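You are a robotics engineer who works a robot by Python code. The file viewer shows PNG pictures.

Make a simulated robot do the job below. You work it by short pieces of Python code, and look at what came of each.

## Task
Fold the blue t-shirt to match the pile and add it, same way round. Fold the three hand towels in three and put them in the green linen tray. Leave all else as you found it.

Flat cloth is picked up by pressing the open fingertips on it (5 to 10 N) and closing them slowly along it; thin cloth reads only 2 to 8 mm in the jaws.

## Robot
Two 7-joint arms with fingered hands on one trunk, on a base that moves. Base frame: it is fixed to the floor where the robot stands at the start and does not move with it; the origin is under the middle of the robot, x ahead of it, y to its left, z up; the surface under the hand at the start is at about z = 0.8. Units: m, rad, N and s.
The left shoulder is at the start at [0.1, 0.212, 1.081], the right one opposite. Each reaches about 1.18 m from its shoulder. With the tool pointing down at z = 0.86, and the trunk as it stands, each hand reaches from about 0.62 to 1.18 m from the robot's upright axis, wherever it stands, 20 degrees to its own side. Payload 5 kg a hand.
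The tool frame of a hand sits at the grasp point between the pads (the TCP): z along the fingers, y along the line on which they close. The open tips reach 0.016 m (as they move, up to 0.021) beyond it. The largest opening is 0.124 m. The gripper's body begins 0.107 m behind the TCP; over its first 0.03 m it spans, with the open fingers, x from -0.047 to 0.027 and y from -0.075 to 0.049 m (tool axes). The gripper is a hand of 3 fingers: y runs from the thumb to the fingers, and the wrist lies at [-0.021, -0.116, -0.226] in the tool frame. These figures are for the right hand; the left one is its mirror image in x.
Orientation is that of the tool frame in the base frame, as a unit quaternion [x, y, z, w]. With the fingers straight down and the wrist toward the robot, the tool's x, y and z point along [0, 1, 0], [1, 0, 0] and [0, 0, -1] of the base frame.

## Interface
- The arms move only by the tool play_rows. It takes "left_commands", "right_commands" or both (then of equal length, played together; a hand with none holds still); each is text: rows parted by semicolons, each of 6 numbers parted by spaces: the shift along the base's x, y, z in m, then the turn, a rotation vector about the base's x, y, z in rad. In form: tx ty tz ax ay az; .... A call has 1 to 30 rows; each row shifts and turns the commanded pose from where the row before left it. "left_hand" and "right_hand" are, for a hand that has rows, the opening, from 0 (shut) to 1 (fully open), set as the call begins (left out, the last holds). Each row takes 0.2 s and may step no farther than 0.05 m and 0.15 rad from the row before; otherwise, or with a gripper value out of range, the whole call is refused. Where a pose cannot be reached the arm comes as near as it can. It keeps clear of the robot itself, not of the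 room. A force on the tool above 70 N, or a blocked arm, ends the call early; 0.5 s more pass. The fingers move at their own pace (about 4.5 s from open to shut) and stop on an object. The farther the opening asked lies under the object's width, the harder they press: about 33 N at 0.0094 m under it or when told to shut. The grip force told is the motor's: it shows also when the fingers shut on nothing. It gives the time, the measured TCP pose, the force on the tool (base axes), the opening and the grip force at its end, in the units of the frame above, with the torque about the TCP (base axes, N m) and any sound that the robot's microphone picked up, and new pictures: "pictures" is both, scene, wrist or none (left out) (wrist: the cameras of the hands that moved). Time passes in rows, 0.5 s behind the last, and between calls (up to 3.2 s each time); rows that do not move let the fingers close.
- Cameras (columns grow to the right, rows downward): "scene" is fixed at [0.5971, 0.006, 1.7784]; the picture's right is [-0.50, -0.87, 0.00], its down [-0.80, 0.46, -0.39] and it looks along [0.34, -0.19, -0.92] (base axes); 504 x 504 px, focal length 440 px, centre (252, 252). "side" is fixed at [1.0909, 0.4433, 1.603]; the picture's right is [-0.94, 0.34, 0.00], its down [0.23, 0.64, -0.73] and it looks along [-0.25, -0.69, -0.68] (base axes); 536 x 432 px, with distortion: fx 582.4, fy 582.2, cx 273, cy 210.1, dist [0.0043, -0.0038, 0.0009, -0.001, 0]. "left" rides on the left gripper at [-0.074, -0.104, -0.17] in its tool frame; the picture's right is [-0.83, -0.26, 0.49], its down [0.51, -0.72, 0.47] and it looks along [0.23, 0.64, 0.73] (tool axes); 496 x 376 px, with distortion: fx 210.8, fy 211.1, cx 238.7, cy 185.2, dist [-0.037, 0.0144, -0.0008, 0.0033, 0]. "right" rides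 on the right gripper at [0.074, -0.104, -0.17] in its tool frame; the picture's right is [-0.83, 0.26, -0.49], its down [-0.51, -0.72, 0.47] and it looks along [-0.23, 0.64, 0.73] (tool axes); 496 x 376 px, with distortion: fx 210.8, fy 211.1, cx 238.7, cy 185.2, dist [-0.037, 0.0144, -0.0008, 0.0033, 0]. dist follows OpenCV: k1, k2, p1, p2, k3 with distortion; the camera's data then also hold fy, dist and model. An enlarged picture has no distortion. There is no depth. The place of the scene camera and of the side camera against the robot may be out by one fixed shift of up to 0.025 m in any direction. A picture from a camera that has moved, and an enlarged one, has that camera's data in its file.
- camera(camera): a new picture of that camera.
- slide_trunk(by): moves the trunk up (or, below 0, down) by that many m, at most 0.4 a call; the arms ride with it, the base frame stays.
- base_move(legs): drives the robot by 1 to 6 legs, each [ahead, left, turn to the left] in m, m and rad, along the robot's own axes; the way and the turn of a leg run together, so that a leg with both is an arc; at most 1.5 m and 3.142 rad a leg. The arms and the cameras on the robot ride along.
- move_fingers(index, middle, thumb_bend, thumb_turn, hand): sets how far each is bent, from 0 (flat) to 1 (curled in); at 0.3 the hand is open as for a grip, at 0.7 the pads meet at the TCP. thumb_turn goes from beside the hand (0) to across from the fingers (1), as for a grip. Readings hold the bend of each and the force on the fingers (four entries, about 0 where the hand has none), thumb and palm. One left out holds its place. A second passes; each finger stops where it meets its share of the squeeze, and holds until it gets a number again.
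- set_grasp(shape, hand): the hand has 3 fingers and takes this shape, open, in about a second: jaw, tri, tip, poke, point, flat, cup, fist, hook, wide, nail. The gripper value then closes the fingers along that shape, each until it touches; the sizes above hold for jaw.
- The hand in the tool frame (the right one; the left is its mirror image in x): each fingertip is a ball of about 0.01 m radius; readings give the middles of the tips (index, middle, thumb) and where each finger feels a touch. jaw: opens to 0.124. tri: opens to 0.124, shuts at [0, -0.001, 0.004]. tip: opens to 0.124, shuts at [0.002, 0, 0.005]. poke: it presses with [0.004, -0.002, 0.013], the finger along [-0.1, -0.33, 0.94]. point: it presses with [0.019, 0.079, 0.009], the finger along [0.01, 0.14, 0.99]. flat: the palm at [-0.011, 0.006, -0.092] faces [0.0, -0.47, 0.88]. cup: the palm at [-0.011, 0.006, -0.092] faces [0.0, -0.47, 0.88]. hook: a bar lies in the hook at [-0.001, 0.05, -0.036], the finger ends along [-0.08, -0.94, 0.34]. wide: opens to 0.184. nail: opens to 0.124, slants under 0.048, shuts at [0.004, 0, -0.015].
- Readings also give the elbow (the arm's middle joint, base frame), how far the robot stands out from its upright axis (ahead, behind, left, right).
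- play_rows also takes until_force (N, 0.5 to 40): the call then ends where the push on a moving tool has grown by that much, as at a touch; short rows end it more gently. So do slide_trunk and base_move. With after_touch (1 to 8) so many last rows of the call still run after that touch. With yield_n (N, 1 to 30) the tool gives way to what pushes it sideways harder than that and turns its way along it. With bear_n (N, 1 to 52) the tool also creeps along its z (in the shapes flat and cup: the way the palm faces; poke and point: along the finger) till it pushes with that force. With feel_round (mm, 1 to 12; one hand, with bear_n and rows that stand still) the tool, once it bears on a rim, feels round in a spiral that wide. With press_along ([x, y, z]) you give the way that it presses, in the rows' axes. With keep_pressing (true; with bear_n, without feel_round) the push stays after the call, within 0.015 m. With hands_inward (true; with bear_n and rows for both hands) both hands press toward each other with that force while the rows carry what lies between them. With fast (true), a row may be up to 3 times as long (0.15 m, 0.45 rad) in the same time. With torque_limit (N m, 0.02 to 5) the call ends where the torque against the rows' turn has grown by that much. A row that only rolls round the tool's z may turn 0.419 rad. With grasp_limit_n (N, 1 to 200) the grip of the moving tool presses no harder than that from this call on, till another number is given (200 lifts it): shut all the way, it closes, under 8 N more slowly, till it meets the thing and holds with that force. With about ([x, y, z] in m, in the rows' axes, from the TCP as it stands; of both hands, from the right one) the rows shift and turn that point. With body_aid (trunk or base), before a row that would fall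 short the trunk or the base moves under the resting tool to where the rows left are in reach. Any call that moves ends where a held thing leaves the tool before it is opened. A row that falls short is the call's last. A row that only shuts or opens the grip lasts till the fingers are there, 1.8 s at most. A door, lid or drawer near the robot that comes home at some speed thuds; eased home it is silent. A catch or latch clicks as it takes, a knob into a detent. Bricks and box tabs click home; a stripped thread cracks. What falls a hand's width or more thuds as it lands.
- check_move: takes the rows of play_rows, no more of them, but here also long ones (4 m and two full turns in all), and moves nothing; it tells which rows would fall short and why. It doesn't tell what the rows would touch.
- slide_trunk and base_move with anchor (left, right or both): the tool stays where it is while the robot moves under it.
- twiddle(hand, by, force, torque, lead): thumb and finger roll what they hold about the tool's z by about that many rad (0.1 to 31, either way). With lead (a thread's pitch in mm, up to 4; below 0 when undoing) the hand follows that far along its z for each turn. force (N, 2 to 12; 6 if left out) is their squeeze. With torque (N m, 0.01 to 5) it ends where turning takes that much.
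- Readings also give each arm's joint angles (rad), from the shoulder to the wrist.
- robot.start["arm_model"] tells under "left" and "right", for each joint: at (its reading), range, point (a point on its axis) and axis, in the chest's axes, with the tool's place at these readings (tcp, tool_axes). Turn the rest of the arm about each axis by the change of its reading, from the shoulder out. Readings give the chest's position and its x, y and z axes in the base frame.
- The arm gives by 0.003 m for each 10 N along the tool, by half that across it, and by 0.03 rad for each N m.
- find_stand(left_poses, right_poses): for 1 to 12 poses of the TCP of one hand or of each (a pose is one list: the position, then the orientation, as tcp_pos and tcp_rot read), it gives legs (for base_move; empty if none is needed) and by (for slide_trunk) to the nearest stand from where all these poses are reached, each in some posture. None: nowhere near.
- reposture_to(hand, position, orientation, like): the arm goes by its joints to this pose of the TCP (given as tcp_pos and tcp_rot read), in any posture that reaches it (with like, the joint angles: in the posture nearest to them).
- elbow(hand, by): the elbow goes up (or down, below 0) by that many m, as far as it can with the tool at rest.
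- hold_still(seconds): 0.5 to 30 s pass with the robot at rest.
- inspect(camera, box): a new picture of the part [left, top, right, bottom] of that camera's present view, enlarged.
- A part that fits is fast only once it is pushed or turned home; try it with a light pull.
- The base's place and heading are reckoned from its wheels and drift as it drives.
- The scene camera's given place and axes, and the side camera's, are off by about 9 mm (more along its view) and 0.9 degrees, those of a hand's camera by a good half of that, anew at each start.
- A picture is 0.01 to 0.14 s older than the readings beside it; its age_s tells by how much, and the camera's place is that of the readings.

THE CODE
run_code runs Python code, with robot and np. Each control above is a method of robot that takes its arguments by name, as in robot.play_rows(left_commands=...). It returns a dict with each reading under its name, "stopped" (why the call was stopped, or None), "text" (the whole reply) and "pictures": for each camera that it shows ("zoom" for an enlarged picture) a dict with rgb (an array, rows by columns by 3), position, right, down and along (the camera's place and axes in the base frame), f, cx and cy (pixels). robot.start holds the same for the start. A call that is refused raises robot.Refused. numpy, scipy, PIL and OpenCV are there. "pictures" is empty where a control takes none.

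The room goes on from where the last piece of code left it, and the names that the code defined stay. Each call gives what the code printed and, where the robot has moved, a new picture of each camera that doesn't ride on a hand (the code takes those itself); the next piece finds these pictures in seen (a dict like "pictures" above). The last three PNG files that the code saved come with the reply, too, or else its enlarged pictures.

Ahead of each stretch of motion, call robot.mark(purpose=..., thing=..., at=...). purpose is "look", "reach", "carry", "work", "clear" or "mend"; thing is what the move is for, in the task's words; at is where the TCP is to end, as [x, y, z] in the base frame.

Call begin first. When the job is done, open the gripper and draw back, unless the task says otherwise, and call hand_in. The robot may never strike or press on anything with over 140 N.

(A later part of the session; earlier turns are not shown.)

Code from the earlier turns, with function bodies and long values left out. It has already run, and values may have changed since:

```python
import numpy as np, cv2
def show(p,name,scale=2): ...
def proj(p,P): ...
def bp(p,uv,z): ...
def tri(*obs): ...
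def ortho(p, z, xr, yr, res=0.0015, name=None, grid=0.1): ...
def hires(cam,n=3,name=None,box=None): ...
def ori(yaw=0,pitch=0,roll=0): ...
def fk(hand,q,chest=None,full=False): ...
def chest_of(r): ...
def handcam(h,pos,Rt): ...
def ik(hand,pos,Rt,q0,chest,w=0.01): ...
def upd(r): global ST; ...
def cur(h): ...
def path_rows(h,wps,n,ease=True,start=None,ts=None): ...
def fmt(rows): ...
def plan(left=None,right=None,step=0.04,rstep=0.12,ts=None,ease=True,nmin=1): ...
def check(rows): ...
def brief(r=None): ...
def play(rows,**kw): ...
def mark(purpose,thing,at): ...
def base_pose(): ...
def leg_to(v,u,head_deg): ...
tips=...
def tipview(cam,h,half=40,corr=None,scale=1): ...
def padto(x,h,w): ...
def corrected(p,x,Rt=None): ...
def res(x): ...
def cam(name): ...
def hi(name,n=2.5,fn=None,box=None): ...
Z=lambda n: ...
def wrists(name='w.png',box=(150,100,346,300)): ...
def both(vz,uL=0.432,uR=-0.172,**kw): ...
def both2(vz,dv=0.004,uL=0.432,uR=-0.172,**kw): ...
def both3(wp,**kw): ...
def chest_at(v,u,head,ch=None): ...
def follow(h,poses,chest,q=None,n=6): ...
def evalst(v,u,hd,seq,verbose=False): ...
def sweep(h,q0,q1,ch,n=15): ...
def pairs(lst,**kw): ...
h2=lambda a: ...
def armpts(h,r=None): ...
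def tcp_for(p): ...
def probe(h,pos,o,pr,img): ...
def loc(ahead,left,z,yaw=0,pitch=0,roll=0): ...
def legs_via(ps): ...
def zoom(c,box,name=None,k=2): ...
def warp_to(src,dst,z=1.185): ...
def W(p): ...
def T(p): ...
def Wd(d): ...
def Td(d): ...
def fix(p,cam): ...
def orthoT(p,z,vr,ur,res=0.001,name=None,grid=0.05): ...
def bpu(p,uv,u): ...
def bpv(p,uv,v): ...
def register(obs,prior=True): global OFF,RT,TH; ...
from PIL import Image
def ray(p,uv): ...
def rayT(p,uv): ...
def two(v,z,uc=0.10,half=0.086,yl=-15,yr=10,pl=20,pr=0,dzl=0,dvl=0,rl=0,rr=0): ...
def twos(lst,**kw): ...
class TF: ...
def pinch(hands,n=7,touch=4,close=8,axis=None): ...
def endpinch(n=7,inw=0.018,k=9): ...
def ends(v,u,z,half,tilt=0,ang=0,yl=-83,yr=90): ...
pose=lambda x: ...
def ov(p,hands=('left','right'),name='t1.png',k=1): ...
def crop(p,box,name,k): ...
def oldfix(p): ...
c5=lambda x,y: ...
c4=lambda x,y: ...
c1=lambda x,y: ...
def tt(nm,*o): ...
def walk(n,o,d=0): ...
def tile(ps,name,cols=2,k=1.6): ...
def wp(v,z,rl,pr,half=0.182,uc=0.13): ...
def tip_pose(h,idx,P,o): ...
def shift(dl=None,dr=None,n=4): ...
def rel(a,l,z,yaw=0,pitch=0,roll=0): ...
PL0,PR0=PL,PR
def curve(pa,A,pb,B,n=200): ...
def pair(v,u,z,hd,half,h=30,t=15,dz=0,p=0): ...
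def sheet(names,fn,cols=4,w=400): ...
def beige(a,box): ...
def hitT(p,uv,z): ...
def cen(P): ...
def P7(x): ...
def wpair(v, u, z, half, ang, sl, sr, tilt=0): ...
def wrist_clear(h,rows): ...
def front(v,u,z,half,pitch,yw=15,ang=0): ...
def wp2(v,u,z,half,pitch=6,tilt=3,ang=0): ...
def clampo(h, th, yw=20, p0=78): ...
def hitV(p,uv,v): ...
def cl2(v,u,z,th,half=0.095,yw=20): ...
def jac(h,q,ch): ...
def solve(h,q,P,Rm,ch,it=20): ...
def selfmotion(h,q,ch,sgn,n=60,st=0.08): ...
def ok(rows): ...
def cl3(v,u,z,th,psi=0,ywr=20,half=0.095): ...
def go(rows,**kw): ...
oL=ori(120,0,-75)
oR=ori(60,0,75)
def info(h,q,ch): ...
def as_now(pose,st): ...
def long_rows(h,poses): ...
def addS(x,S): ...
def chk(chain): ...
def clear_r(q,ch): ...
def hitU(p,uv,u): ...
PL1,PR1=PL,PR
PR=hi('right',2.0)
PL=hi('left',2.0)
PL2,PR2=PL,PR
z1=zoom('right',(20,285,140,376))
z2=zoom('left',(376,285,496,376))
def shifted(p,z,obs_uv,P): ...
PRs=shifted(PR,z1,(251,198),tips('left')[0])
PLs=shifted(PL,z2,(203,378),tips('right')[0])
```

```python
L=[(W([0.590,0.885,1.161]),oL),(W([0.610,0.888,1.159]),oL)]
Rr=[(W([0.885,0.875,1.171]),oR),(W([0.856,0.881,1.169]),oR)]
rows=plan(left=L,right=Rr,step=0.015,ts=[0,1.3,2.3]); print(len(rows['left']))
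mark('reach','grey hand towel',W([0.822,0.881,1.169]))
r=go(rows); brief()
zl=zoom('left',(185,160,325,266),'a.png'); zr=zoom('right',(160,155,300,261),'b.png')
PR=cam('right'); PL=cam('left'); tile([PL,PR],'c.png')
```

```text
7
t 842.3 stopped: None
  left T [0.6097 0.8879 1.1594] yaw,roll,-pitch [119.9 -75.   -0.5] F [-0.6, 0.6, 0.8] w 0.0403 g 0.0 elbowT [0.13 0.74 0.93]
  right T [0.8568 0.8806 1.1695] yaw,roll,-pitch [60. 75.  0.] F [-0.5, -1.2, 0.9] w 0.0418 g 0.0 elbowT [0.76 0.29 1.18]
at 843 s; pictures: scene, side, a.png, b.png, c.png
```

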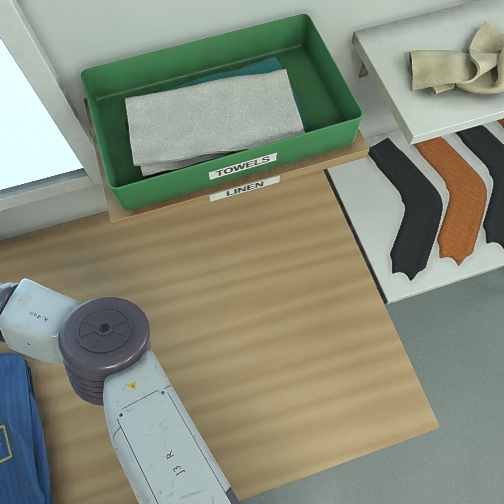

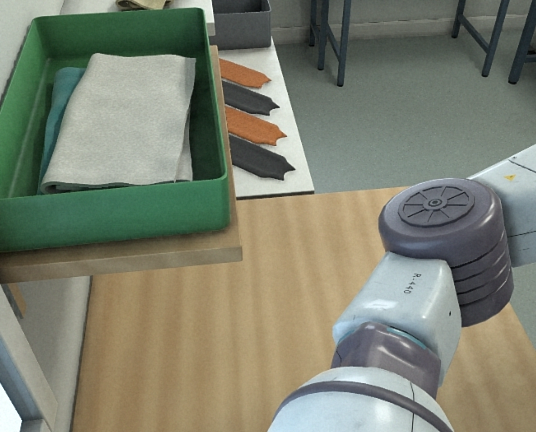

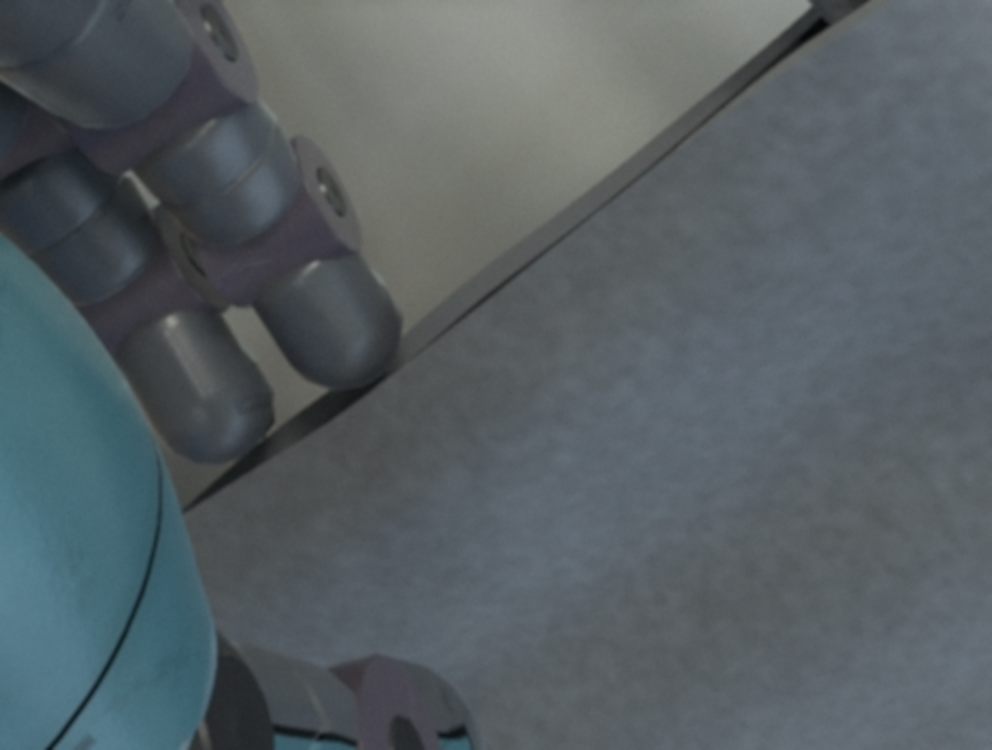

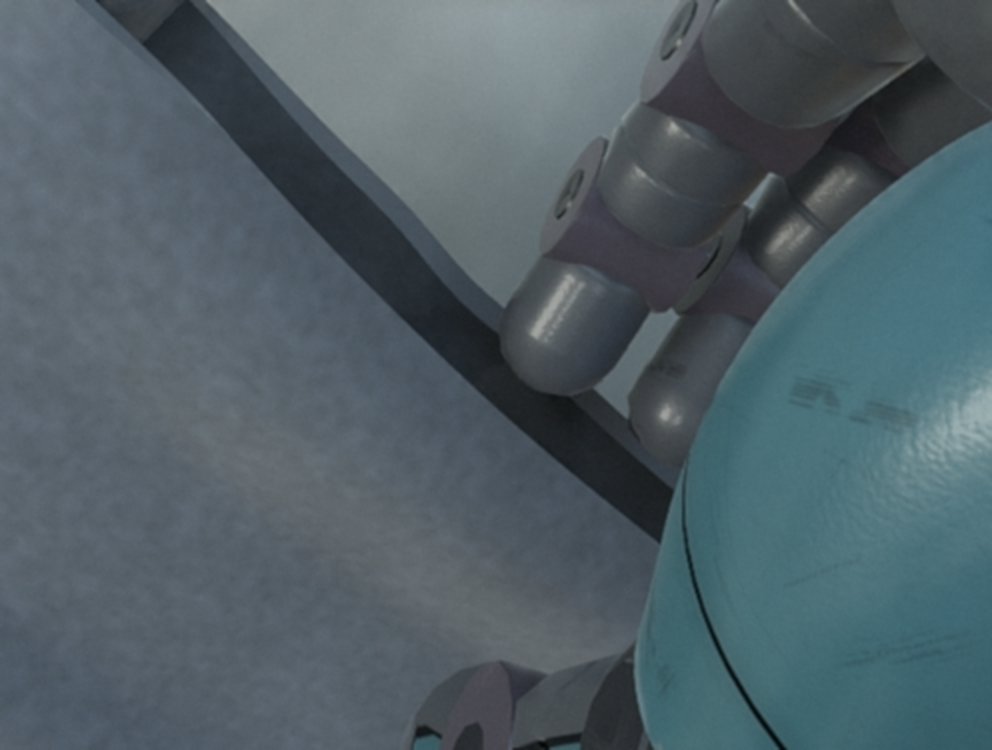

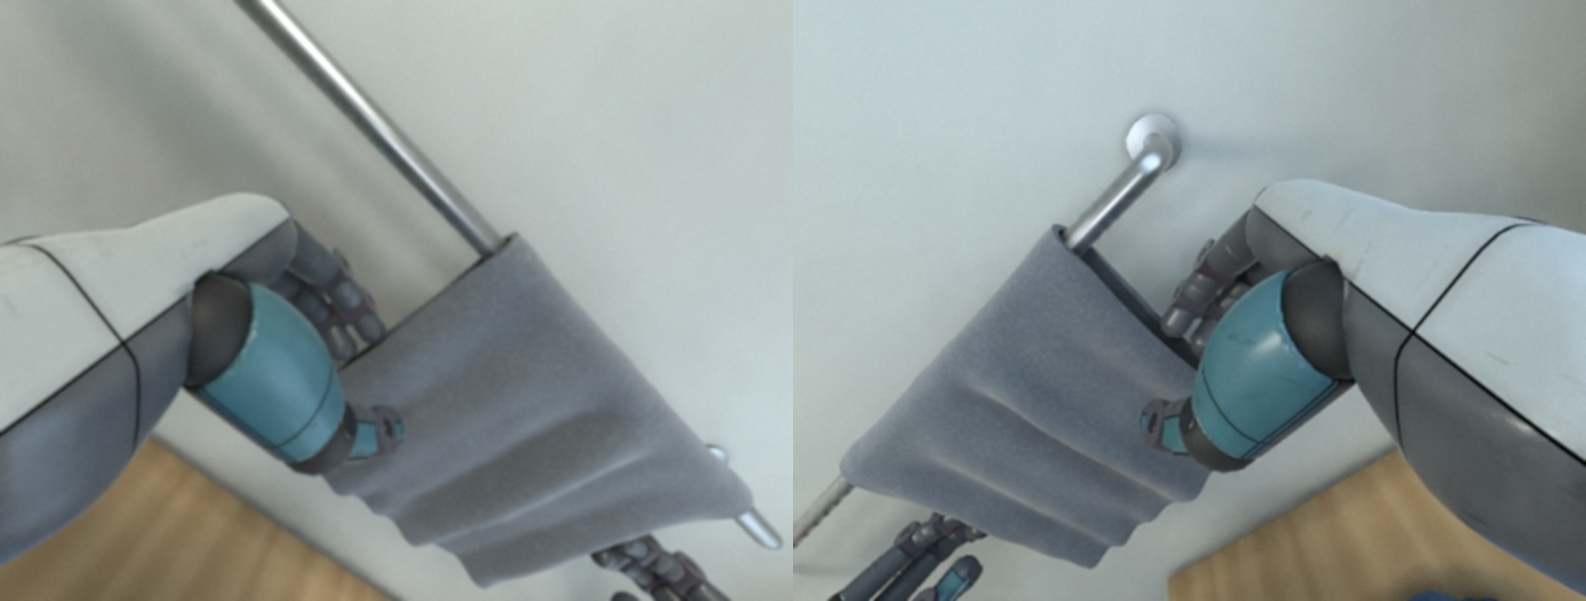

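```python
z1=zoom('right',(30,290,150,376),'a.png'); z2=zoom('left',(340,295,460,376),'b.png')
```

```text
at 843 s; pictures: a.png, b.png
```

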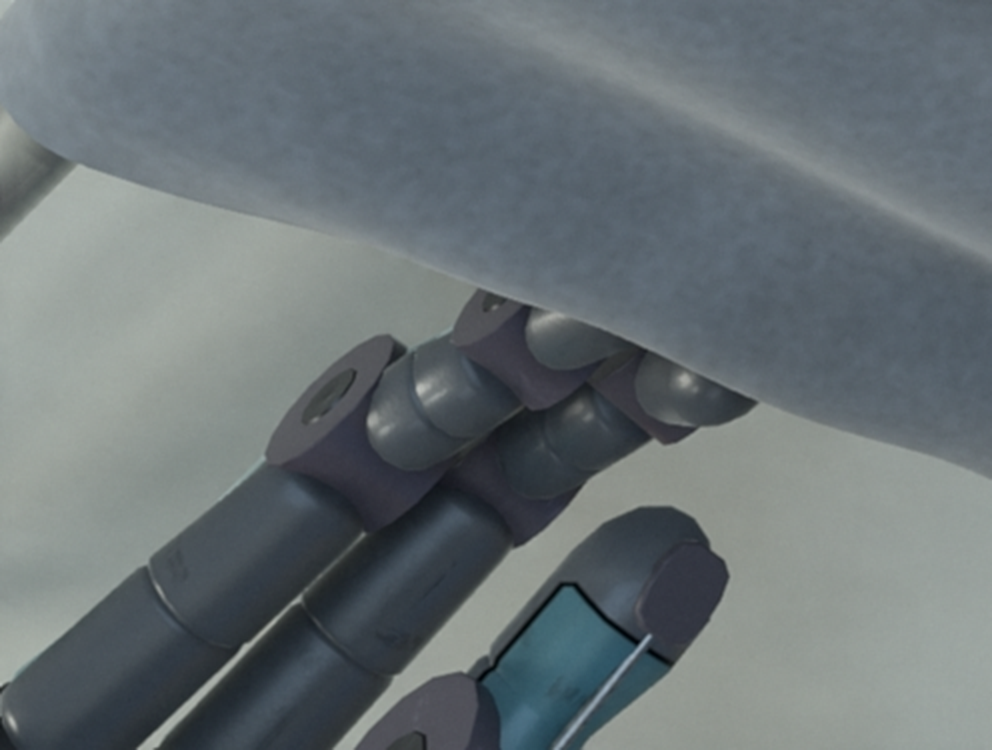

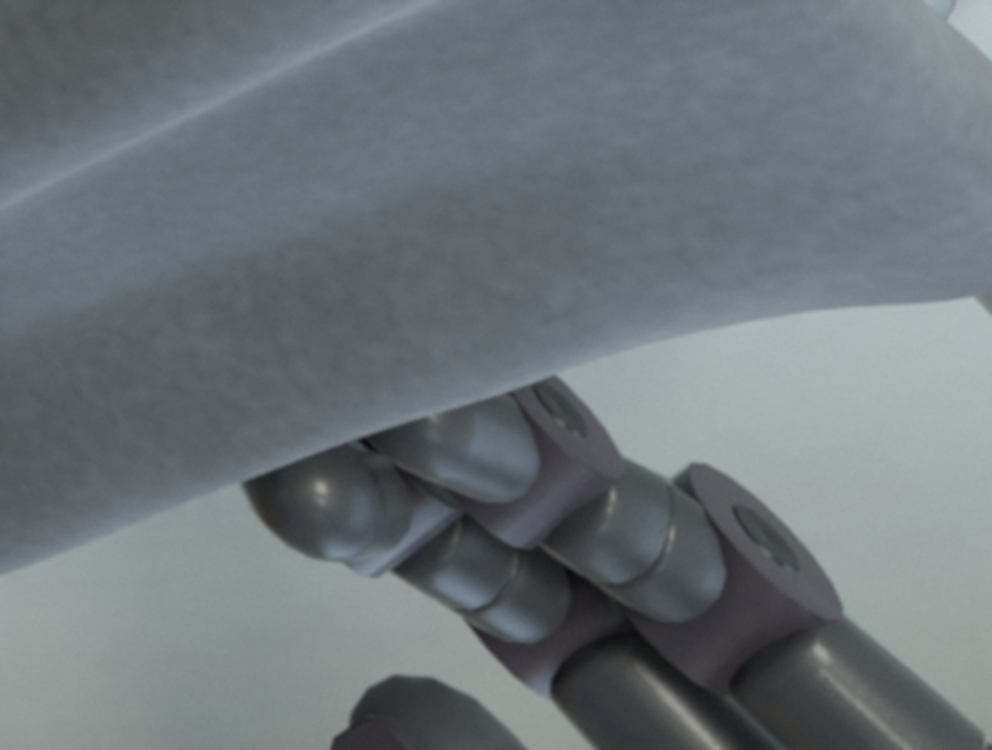

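```python
L=[(W([0.639,0.887,1.159]),oL)]
Rr=[(W([0.820,0.880,1.169]),oR)]
rows=plan(left=L,right=Rr,step=0.011); print(len(rows['left']))
r=go(rows); brief()
zl=zoom('left',(185,150,325,256),'a.png'); zr=zoom('right',(160,145,300,251),'b.png')
PR=cam('right'); PL=cam('left'); tile([PL,PR],'c.png')
```

```text
5
t 844.0 stopped: None
  left T [0.6391 0.8873 1.1592] yaw,roll,-pitch [119.6 -75.   -0.3] F [-0.4, 0.5, 0.9] w 0.0403 g 0.1 elbowT [0.15 0.73 0.93]
  right T [0.8194 0.8808 1.1688] yaw,roll,-pitch [60. 75.  0.] F [-0.5, -0.9, 0.7] w 0.0418 g 0.1 elbowT [0.77 0.27 1.17]
at 845 s; pictures: scene, side, a.png, b.png, c.png
```

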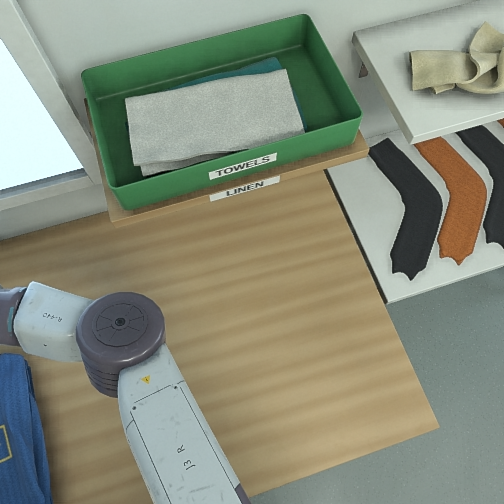

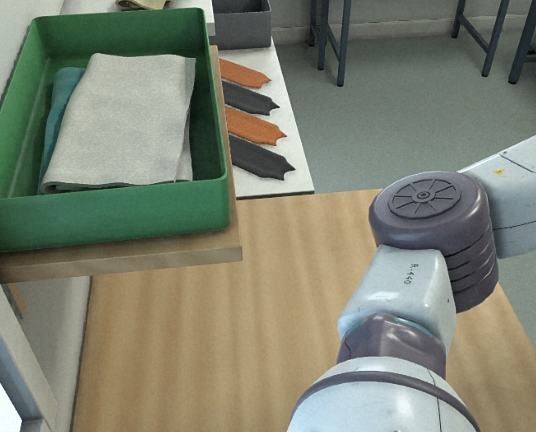

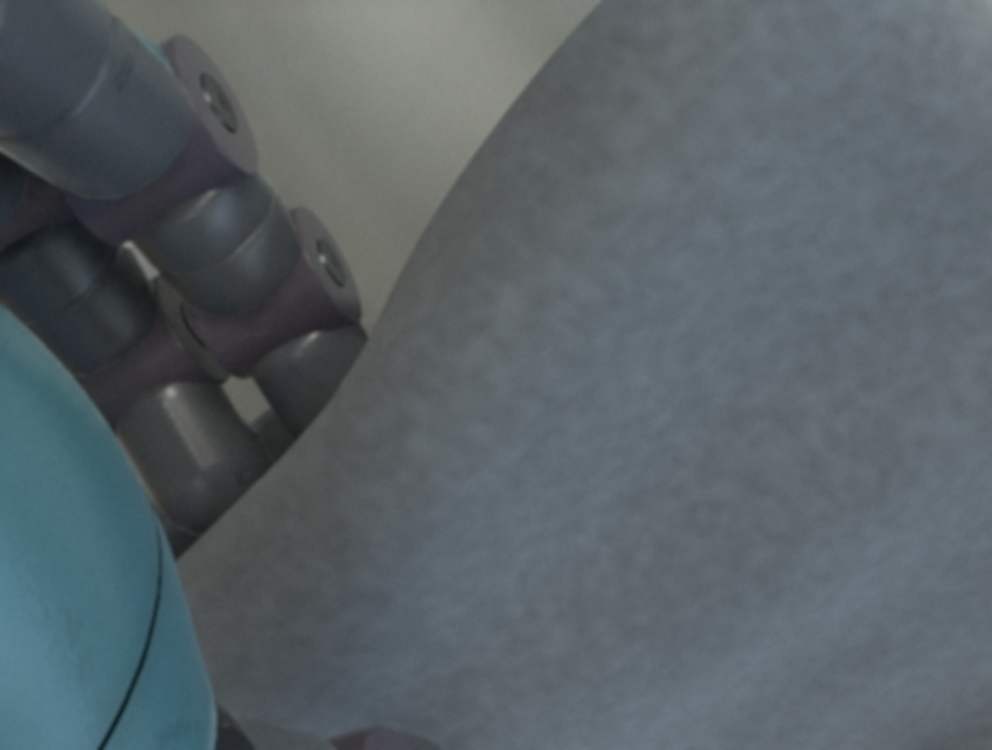

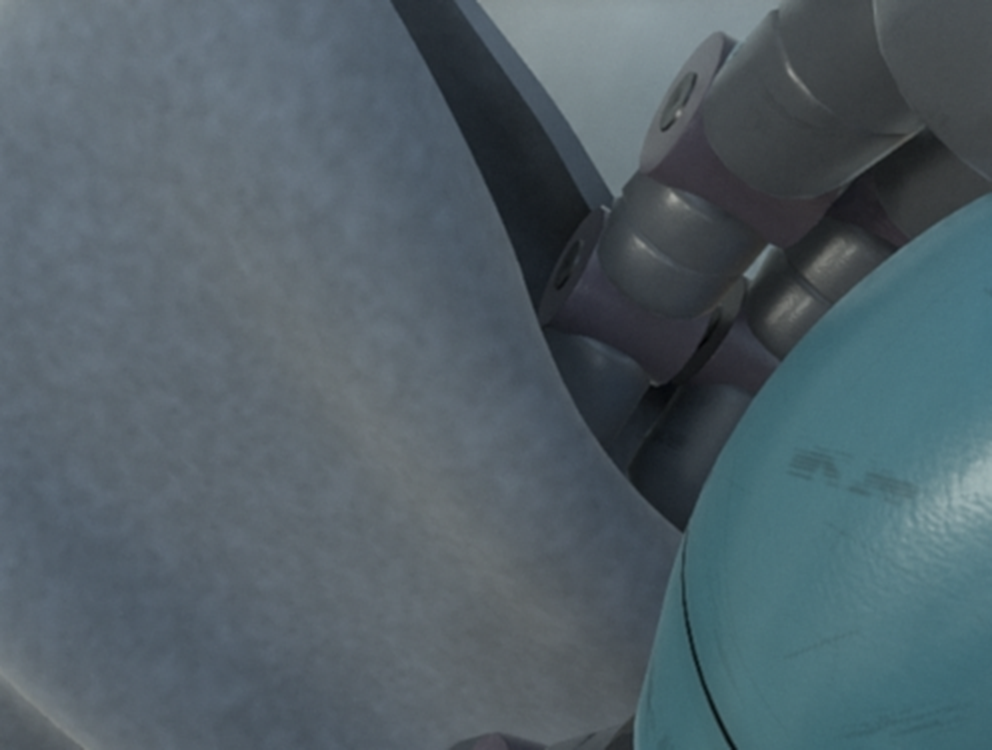

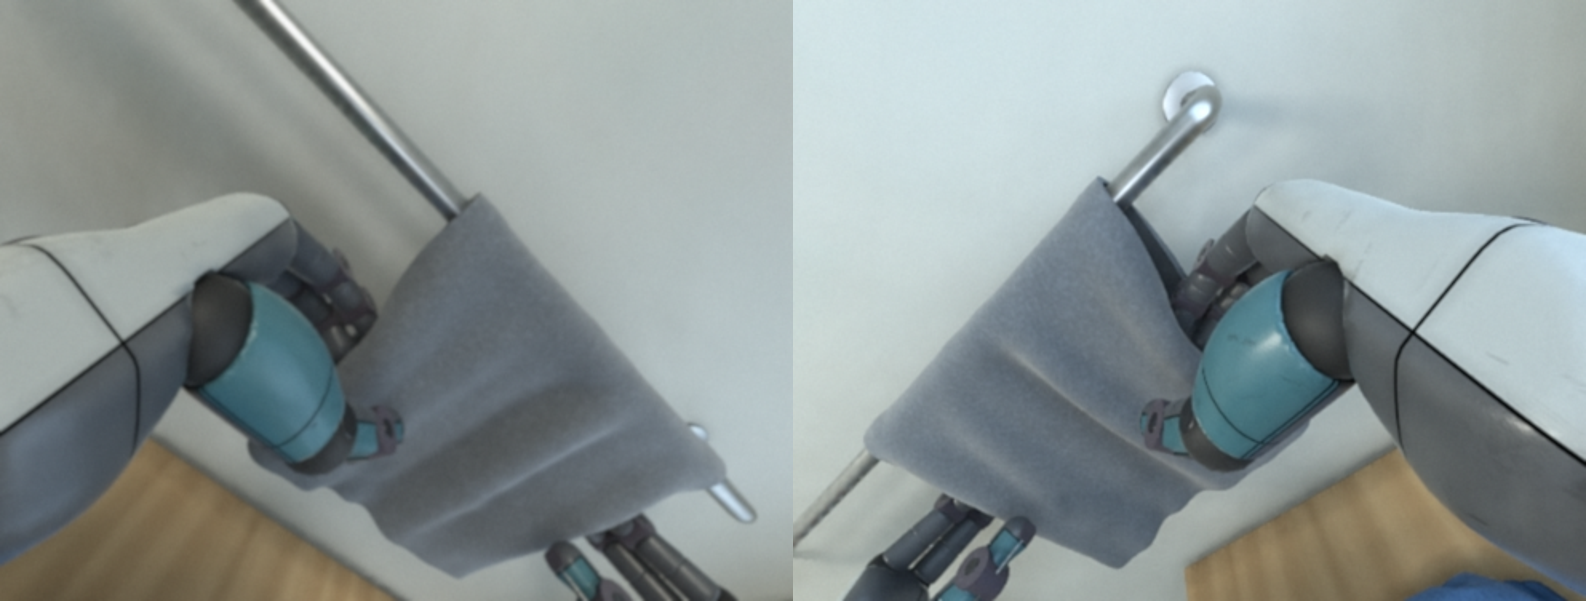

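```python
PR=hi('right',2.0); PL=hi('left',2.0); ov(PL,('left','right'),'a.png',1); ov(PR,('left','right'),'b.png',1)
print('tips',[T(p).round(3) for p in tips('left')],[T(p).round(3) for p in tips('right')])
```

```text
tips [array([0.63 , 0.918, 1.166]), array([0.625, 0.915, 1.143]), array([0.658, 0.862, 1.158])] [array([0.829, 0.911, 1.175]), array([0.834, 0.907, 1.153]), array([0.801, 0.854, 1.169])]
at 845 s; pictures: a.png, b.png
```

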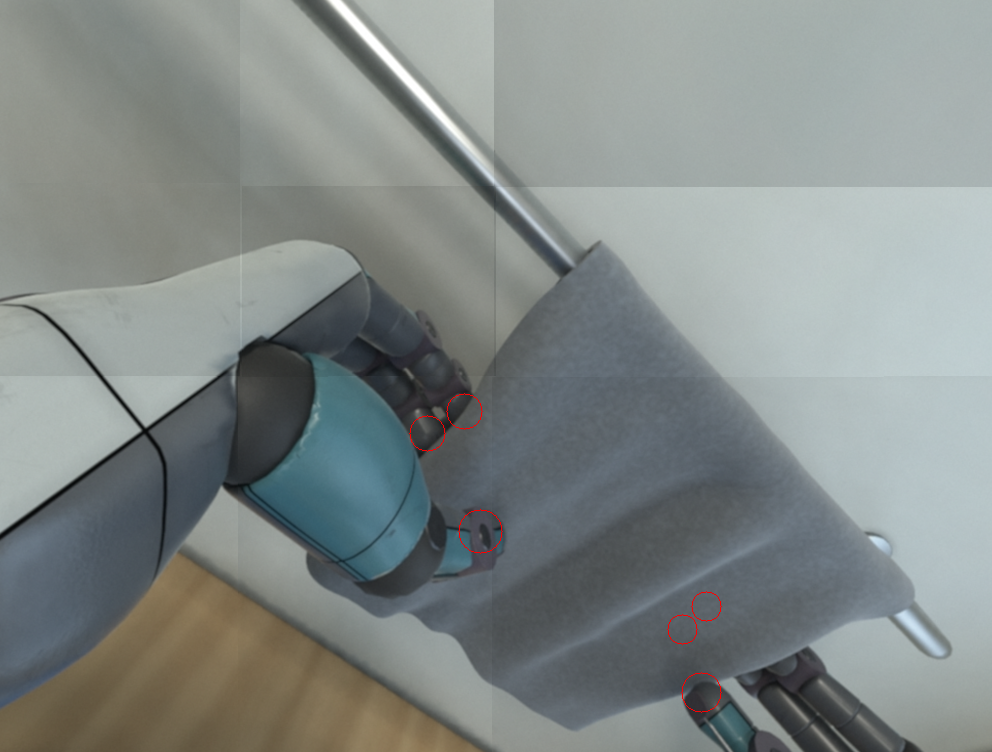

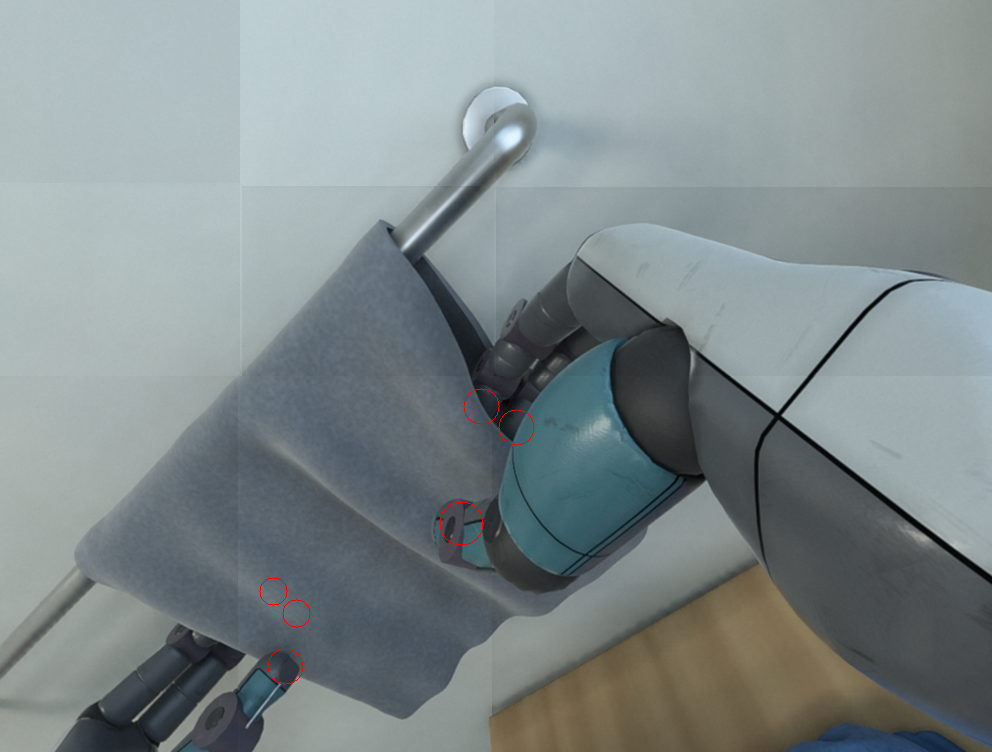

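```python
def sh(p,dd): 
    q=dict(p); q['position']=W(T(p['position'])+np.array(dd)); return q
PRs=sh(PR,[0.0017,0.0021,-0.0023]); PLs=sh(PL,[-0.0019,0.006,0.0014])
print(curve(PL,[(540,302),(510,340),(485,378),(466,410),(445,434),(422,456)],PRs,[(80,572),(130,600),(190,627),(245,654),(300,680),(360,703),(405,718)]))
print(curve(PR,[(425,278),(447,320),(465,362),(480,400),(497,427),(512,442)],PLs,[(905,610),(850,624),(810,646),(740,675),(660,700),(580,730)]))
```

```text
[[0.6091 0.8984 1.2408 0.0002]
 [0.6117 0.895  1.2211 0.0002]
 [0.6158 0.8914 1.2019 0.0004]
 [0.6199 0.8875 1.1855 0.0002]
 [0.6214 0.8852 1.1699 0.    ]
 [0.6218 0.8836 1.1531 0.    ]]
[[0.86   0.8989 1.247  0.    ]
 [0.8541 0.8951 1.2281 0.    ]
 [0.8471 0.8889 1.2103 0.0004]
 [0.8399 0.884  1.1929 0.0002]
 [0.8363 0.8811 1.1777 0.0002]
 [0.8355 0.8809 1.1659 0.    ]]
at 845 s; pictures: none, as the robot has not moved
```

```python
mark('mend','grey hand towel',W([0.820,0.895,1.169]))
r=go(plan(left=[(W([0.609,0.888,1.159]),oL)],right=[(W([0.856,0.882,1.169]),oR)],step=0.013)); 
L=[(W([0.616,0.899,1.159]),oL),(W([0.640,0.901,1.159]),oL)]
Rr=[(W([0.849,0.893,1.169]),oR),(W([0.820,0.895,1.169]),oR)]
rows=plan(left=L,right=Rr,step=0.009,ts=[0,1,2.6]); print(len(rows['left']))
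r=go(rows); brief()
zl=zoom('left',(185,150,325,256),'a.png'); zr=zoom('right',(160,145,300,251),'b.png')
PR=cam('right'); PL=cam('left'); tile([PL,PR],'c.png')
```

```text
9
t 848.3 stopped: None
  left T [0.6404 0.9008 1.1588] yaw,roll,-pitch [121.6 -75.4   1.3] F [-0.3, 0.1, 0.6] w 0.0403 g 0.0 elbowT [0.15 0.74 0.93]
  right T [0.8197 0.8965 1.1691] yaw,roll,-pitch [60. 75.  0.] F [-0.5, -1.0, 0.8] w 0.0418 g 0.1 elbowT [0.76 0.29 1.17]
at 849 s; pictures: scene, side, a.png, b.png, c.png
```

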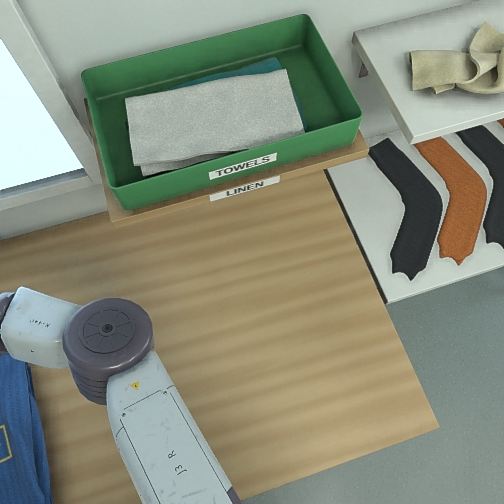

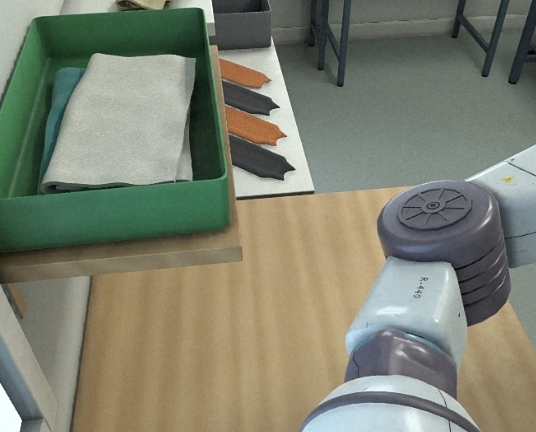

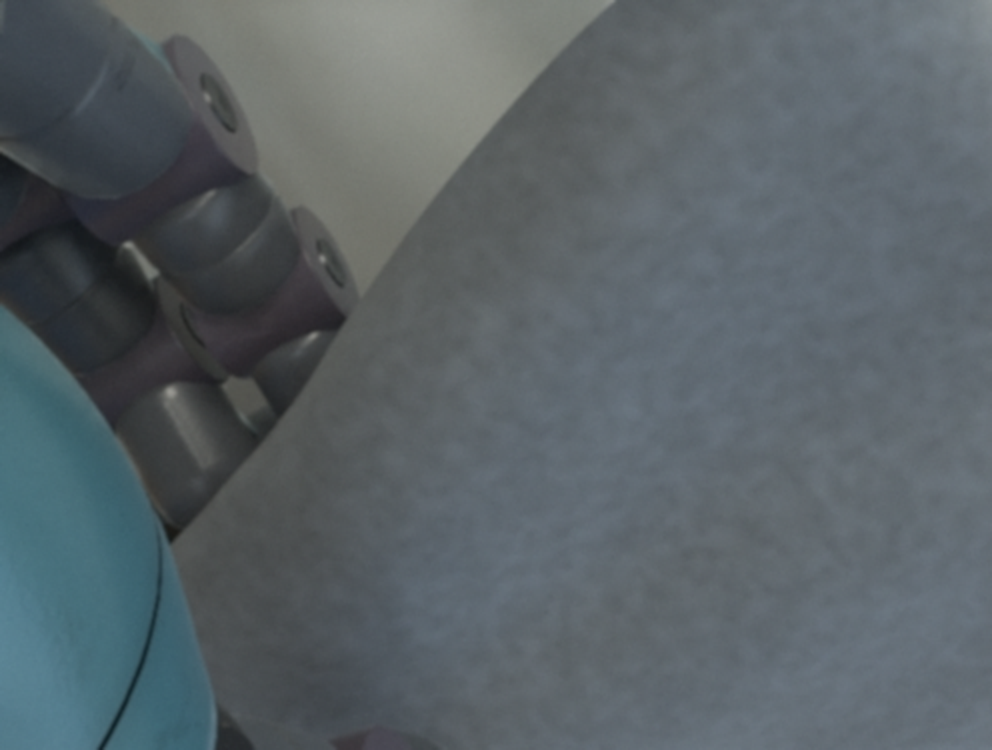

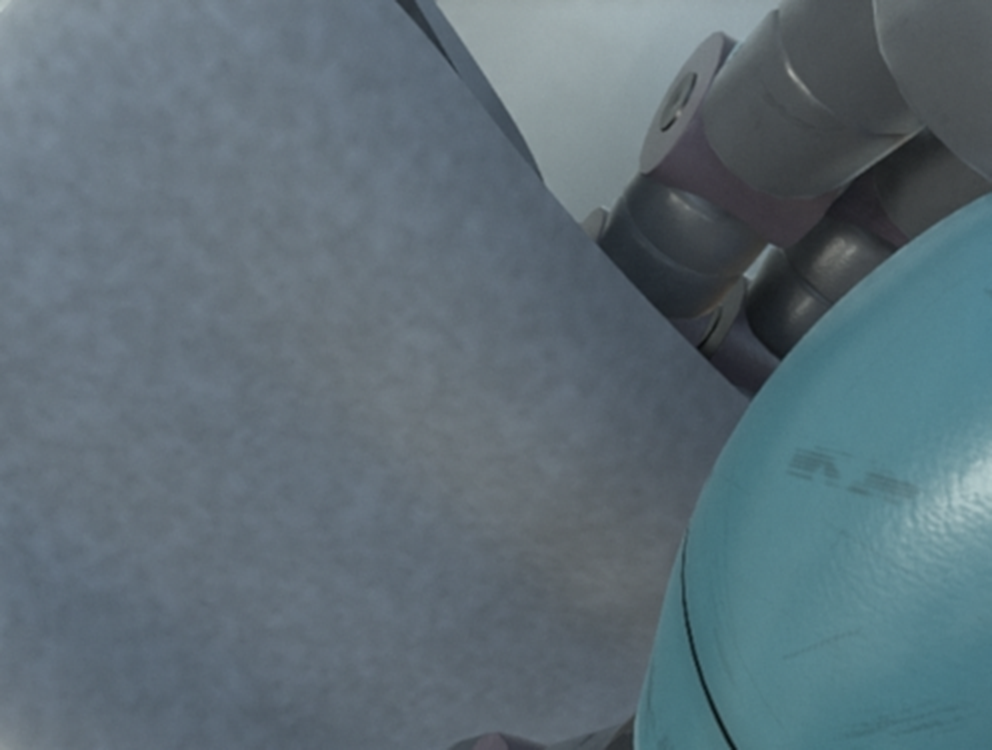

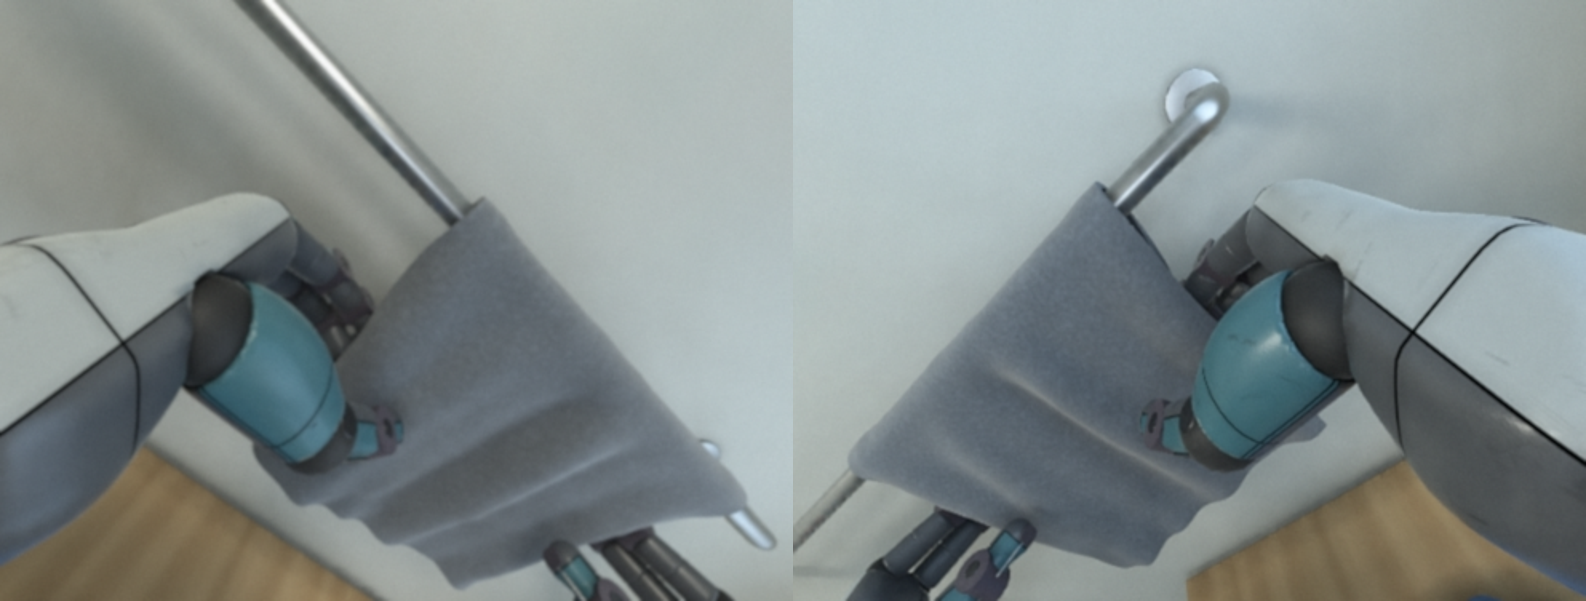

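```python
def crop(p,box,name,k=4):
    im=Image.fromarray(p['rgb']).crop(box); im=im.resize((im.width*k,im.height*k),Image.BICUBIC)
    a=np.asarray(im).astype(float); a=np.clip((a-30)*1.7,0,255).astype(np.uint8); Image.fromarray(a).save(name)
crop(PL0,(760,440,992,620),'a.png'); crop(PL2,(430,330,680,520),'b.png')
print(T(PL0['position']),T(PL1['position']),T(PL2['position']))
z1=zoom('right',(20,280,160,376),'c.png')
```

```text
[0.0835 0.5816 1.1964] [0.4536 0.6202 1.3232] [0.5    0.7109 1.2852]
at 849 s; pictures: a.png, b.png, c.png
```

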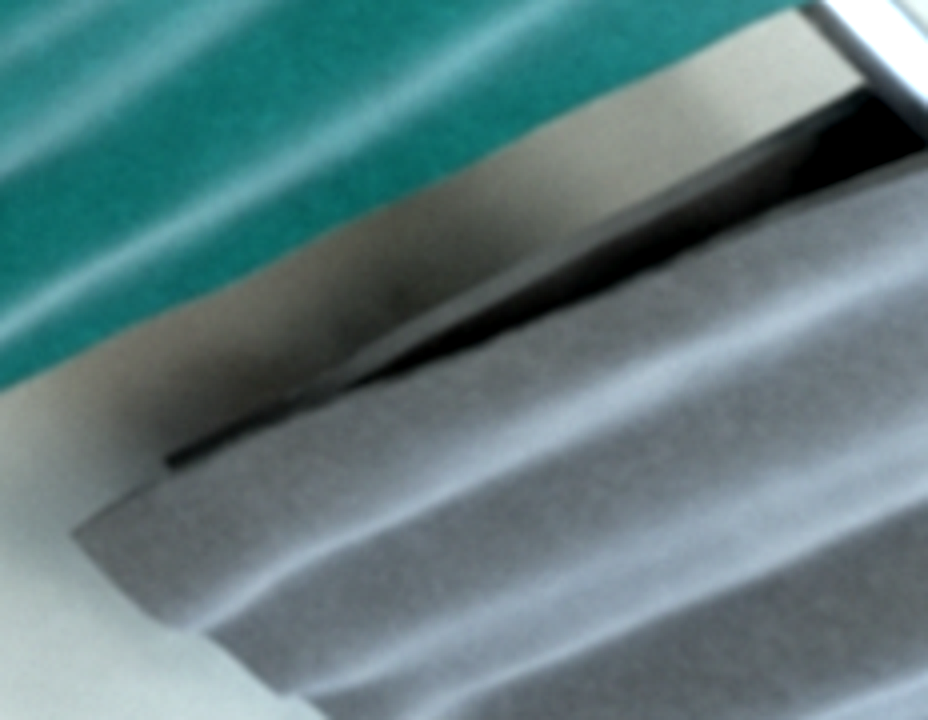

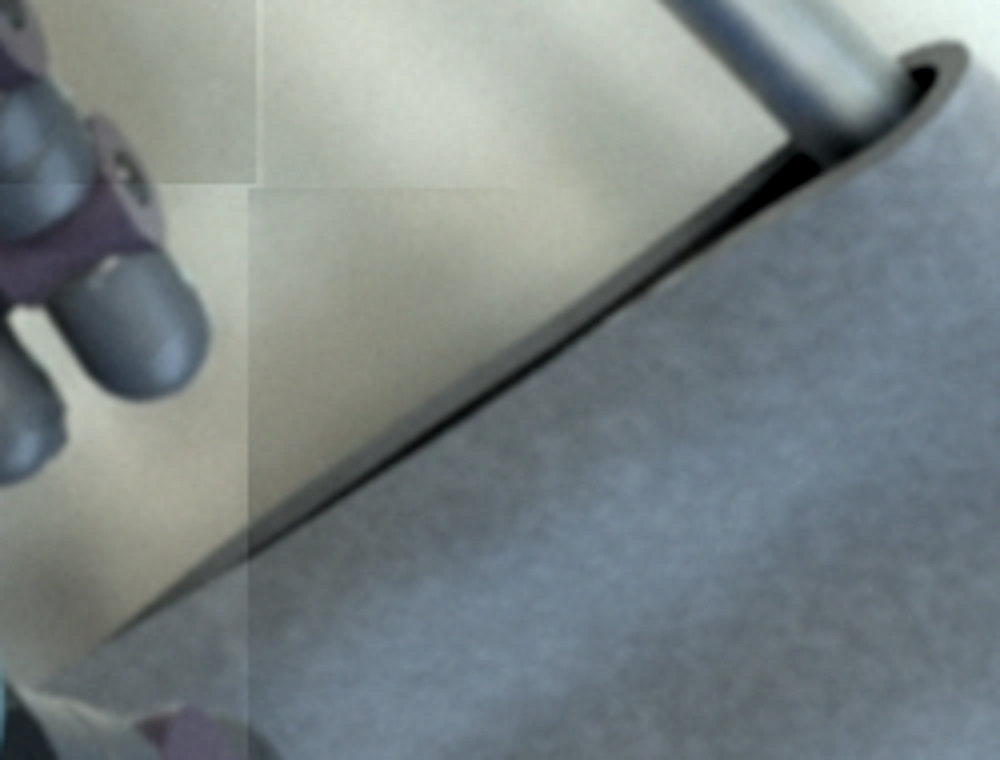

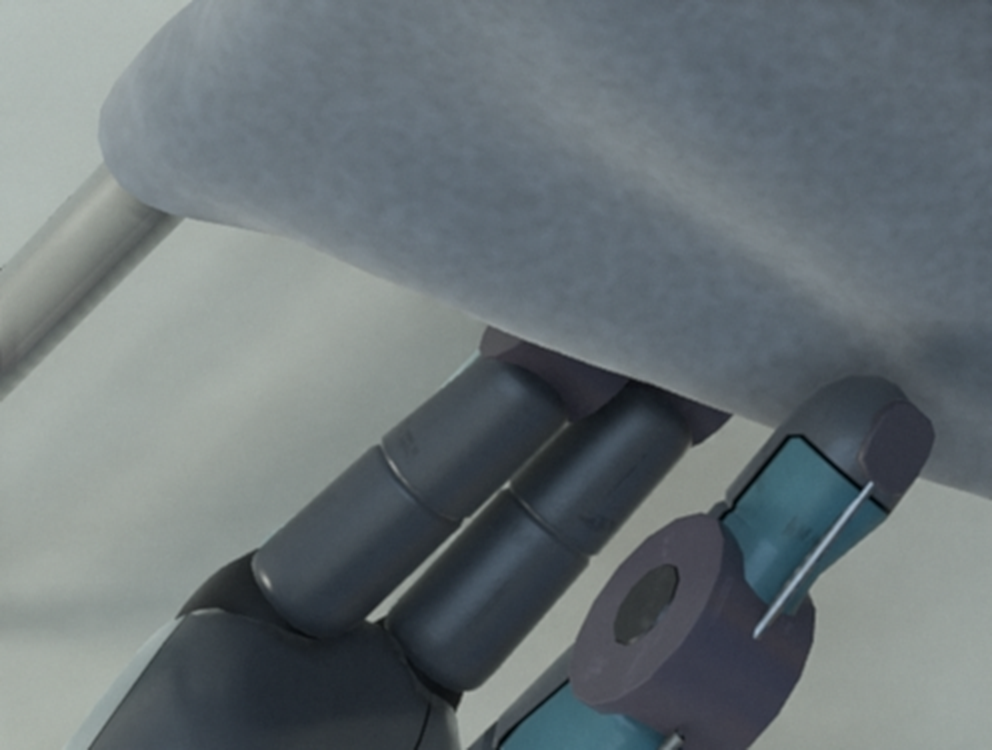

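```python
L=[(W([0.610,0.902,1.150]),oL),(W([0.598,0.903,1.09]),oL),(W([0.608,0.904,1.040]),oL),(W([0.640,0.904,1.034]),oL)]
rows=plan(left=L,step=0.018,ts=[0,2.2,5,7.5,10]); print(len(rows['left']))
mark('mend','grey hand towel',L[-1][0])
r=go(rows); brief(); print(armpts('left'))
PL=hi('left',2.0); ov(PL,('left',),'a.png',1); zl=zoom('left',(185,150,325,256),'b.png'); z1=zoom('right',(100,280,260,376),'c.png')
```

```text
17
t 852.8 stopped: None
  left T [0.6396 0.9042 1.0339] yaw,roll,-pitch [121.  -74.6   1. ] F [0.0, -0.2, 0.5] w 0.0403 g 0.1 elbowT [0.1  0.71 0.9 ]
  right T [0.8202 0.8962 1.1688] yaw,roll,-pitch [60. 75.  0.] F [-0.4, -0.7, 0.6] w 0.0418 g 0.0 elbowT [0.76 0.29 1.17]
{'elbow': array([0.099, 0.709, 0.897]), 'bulge': array([0.35 , 0.699, 1.007]), 'wrist': array([0.504, 0.693, 1.074])}
at 853 s; pictures: scene, side, a.png, b.png, c.png
```

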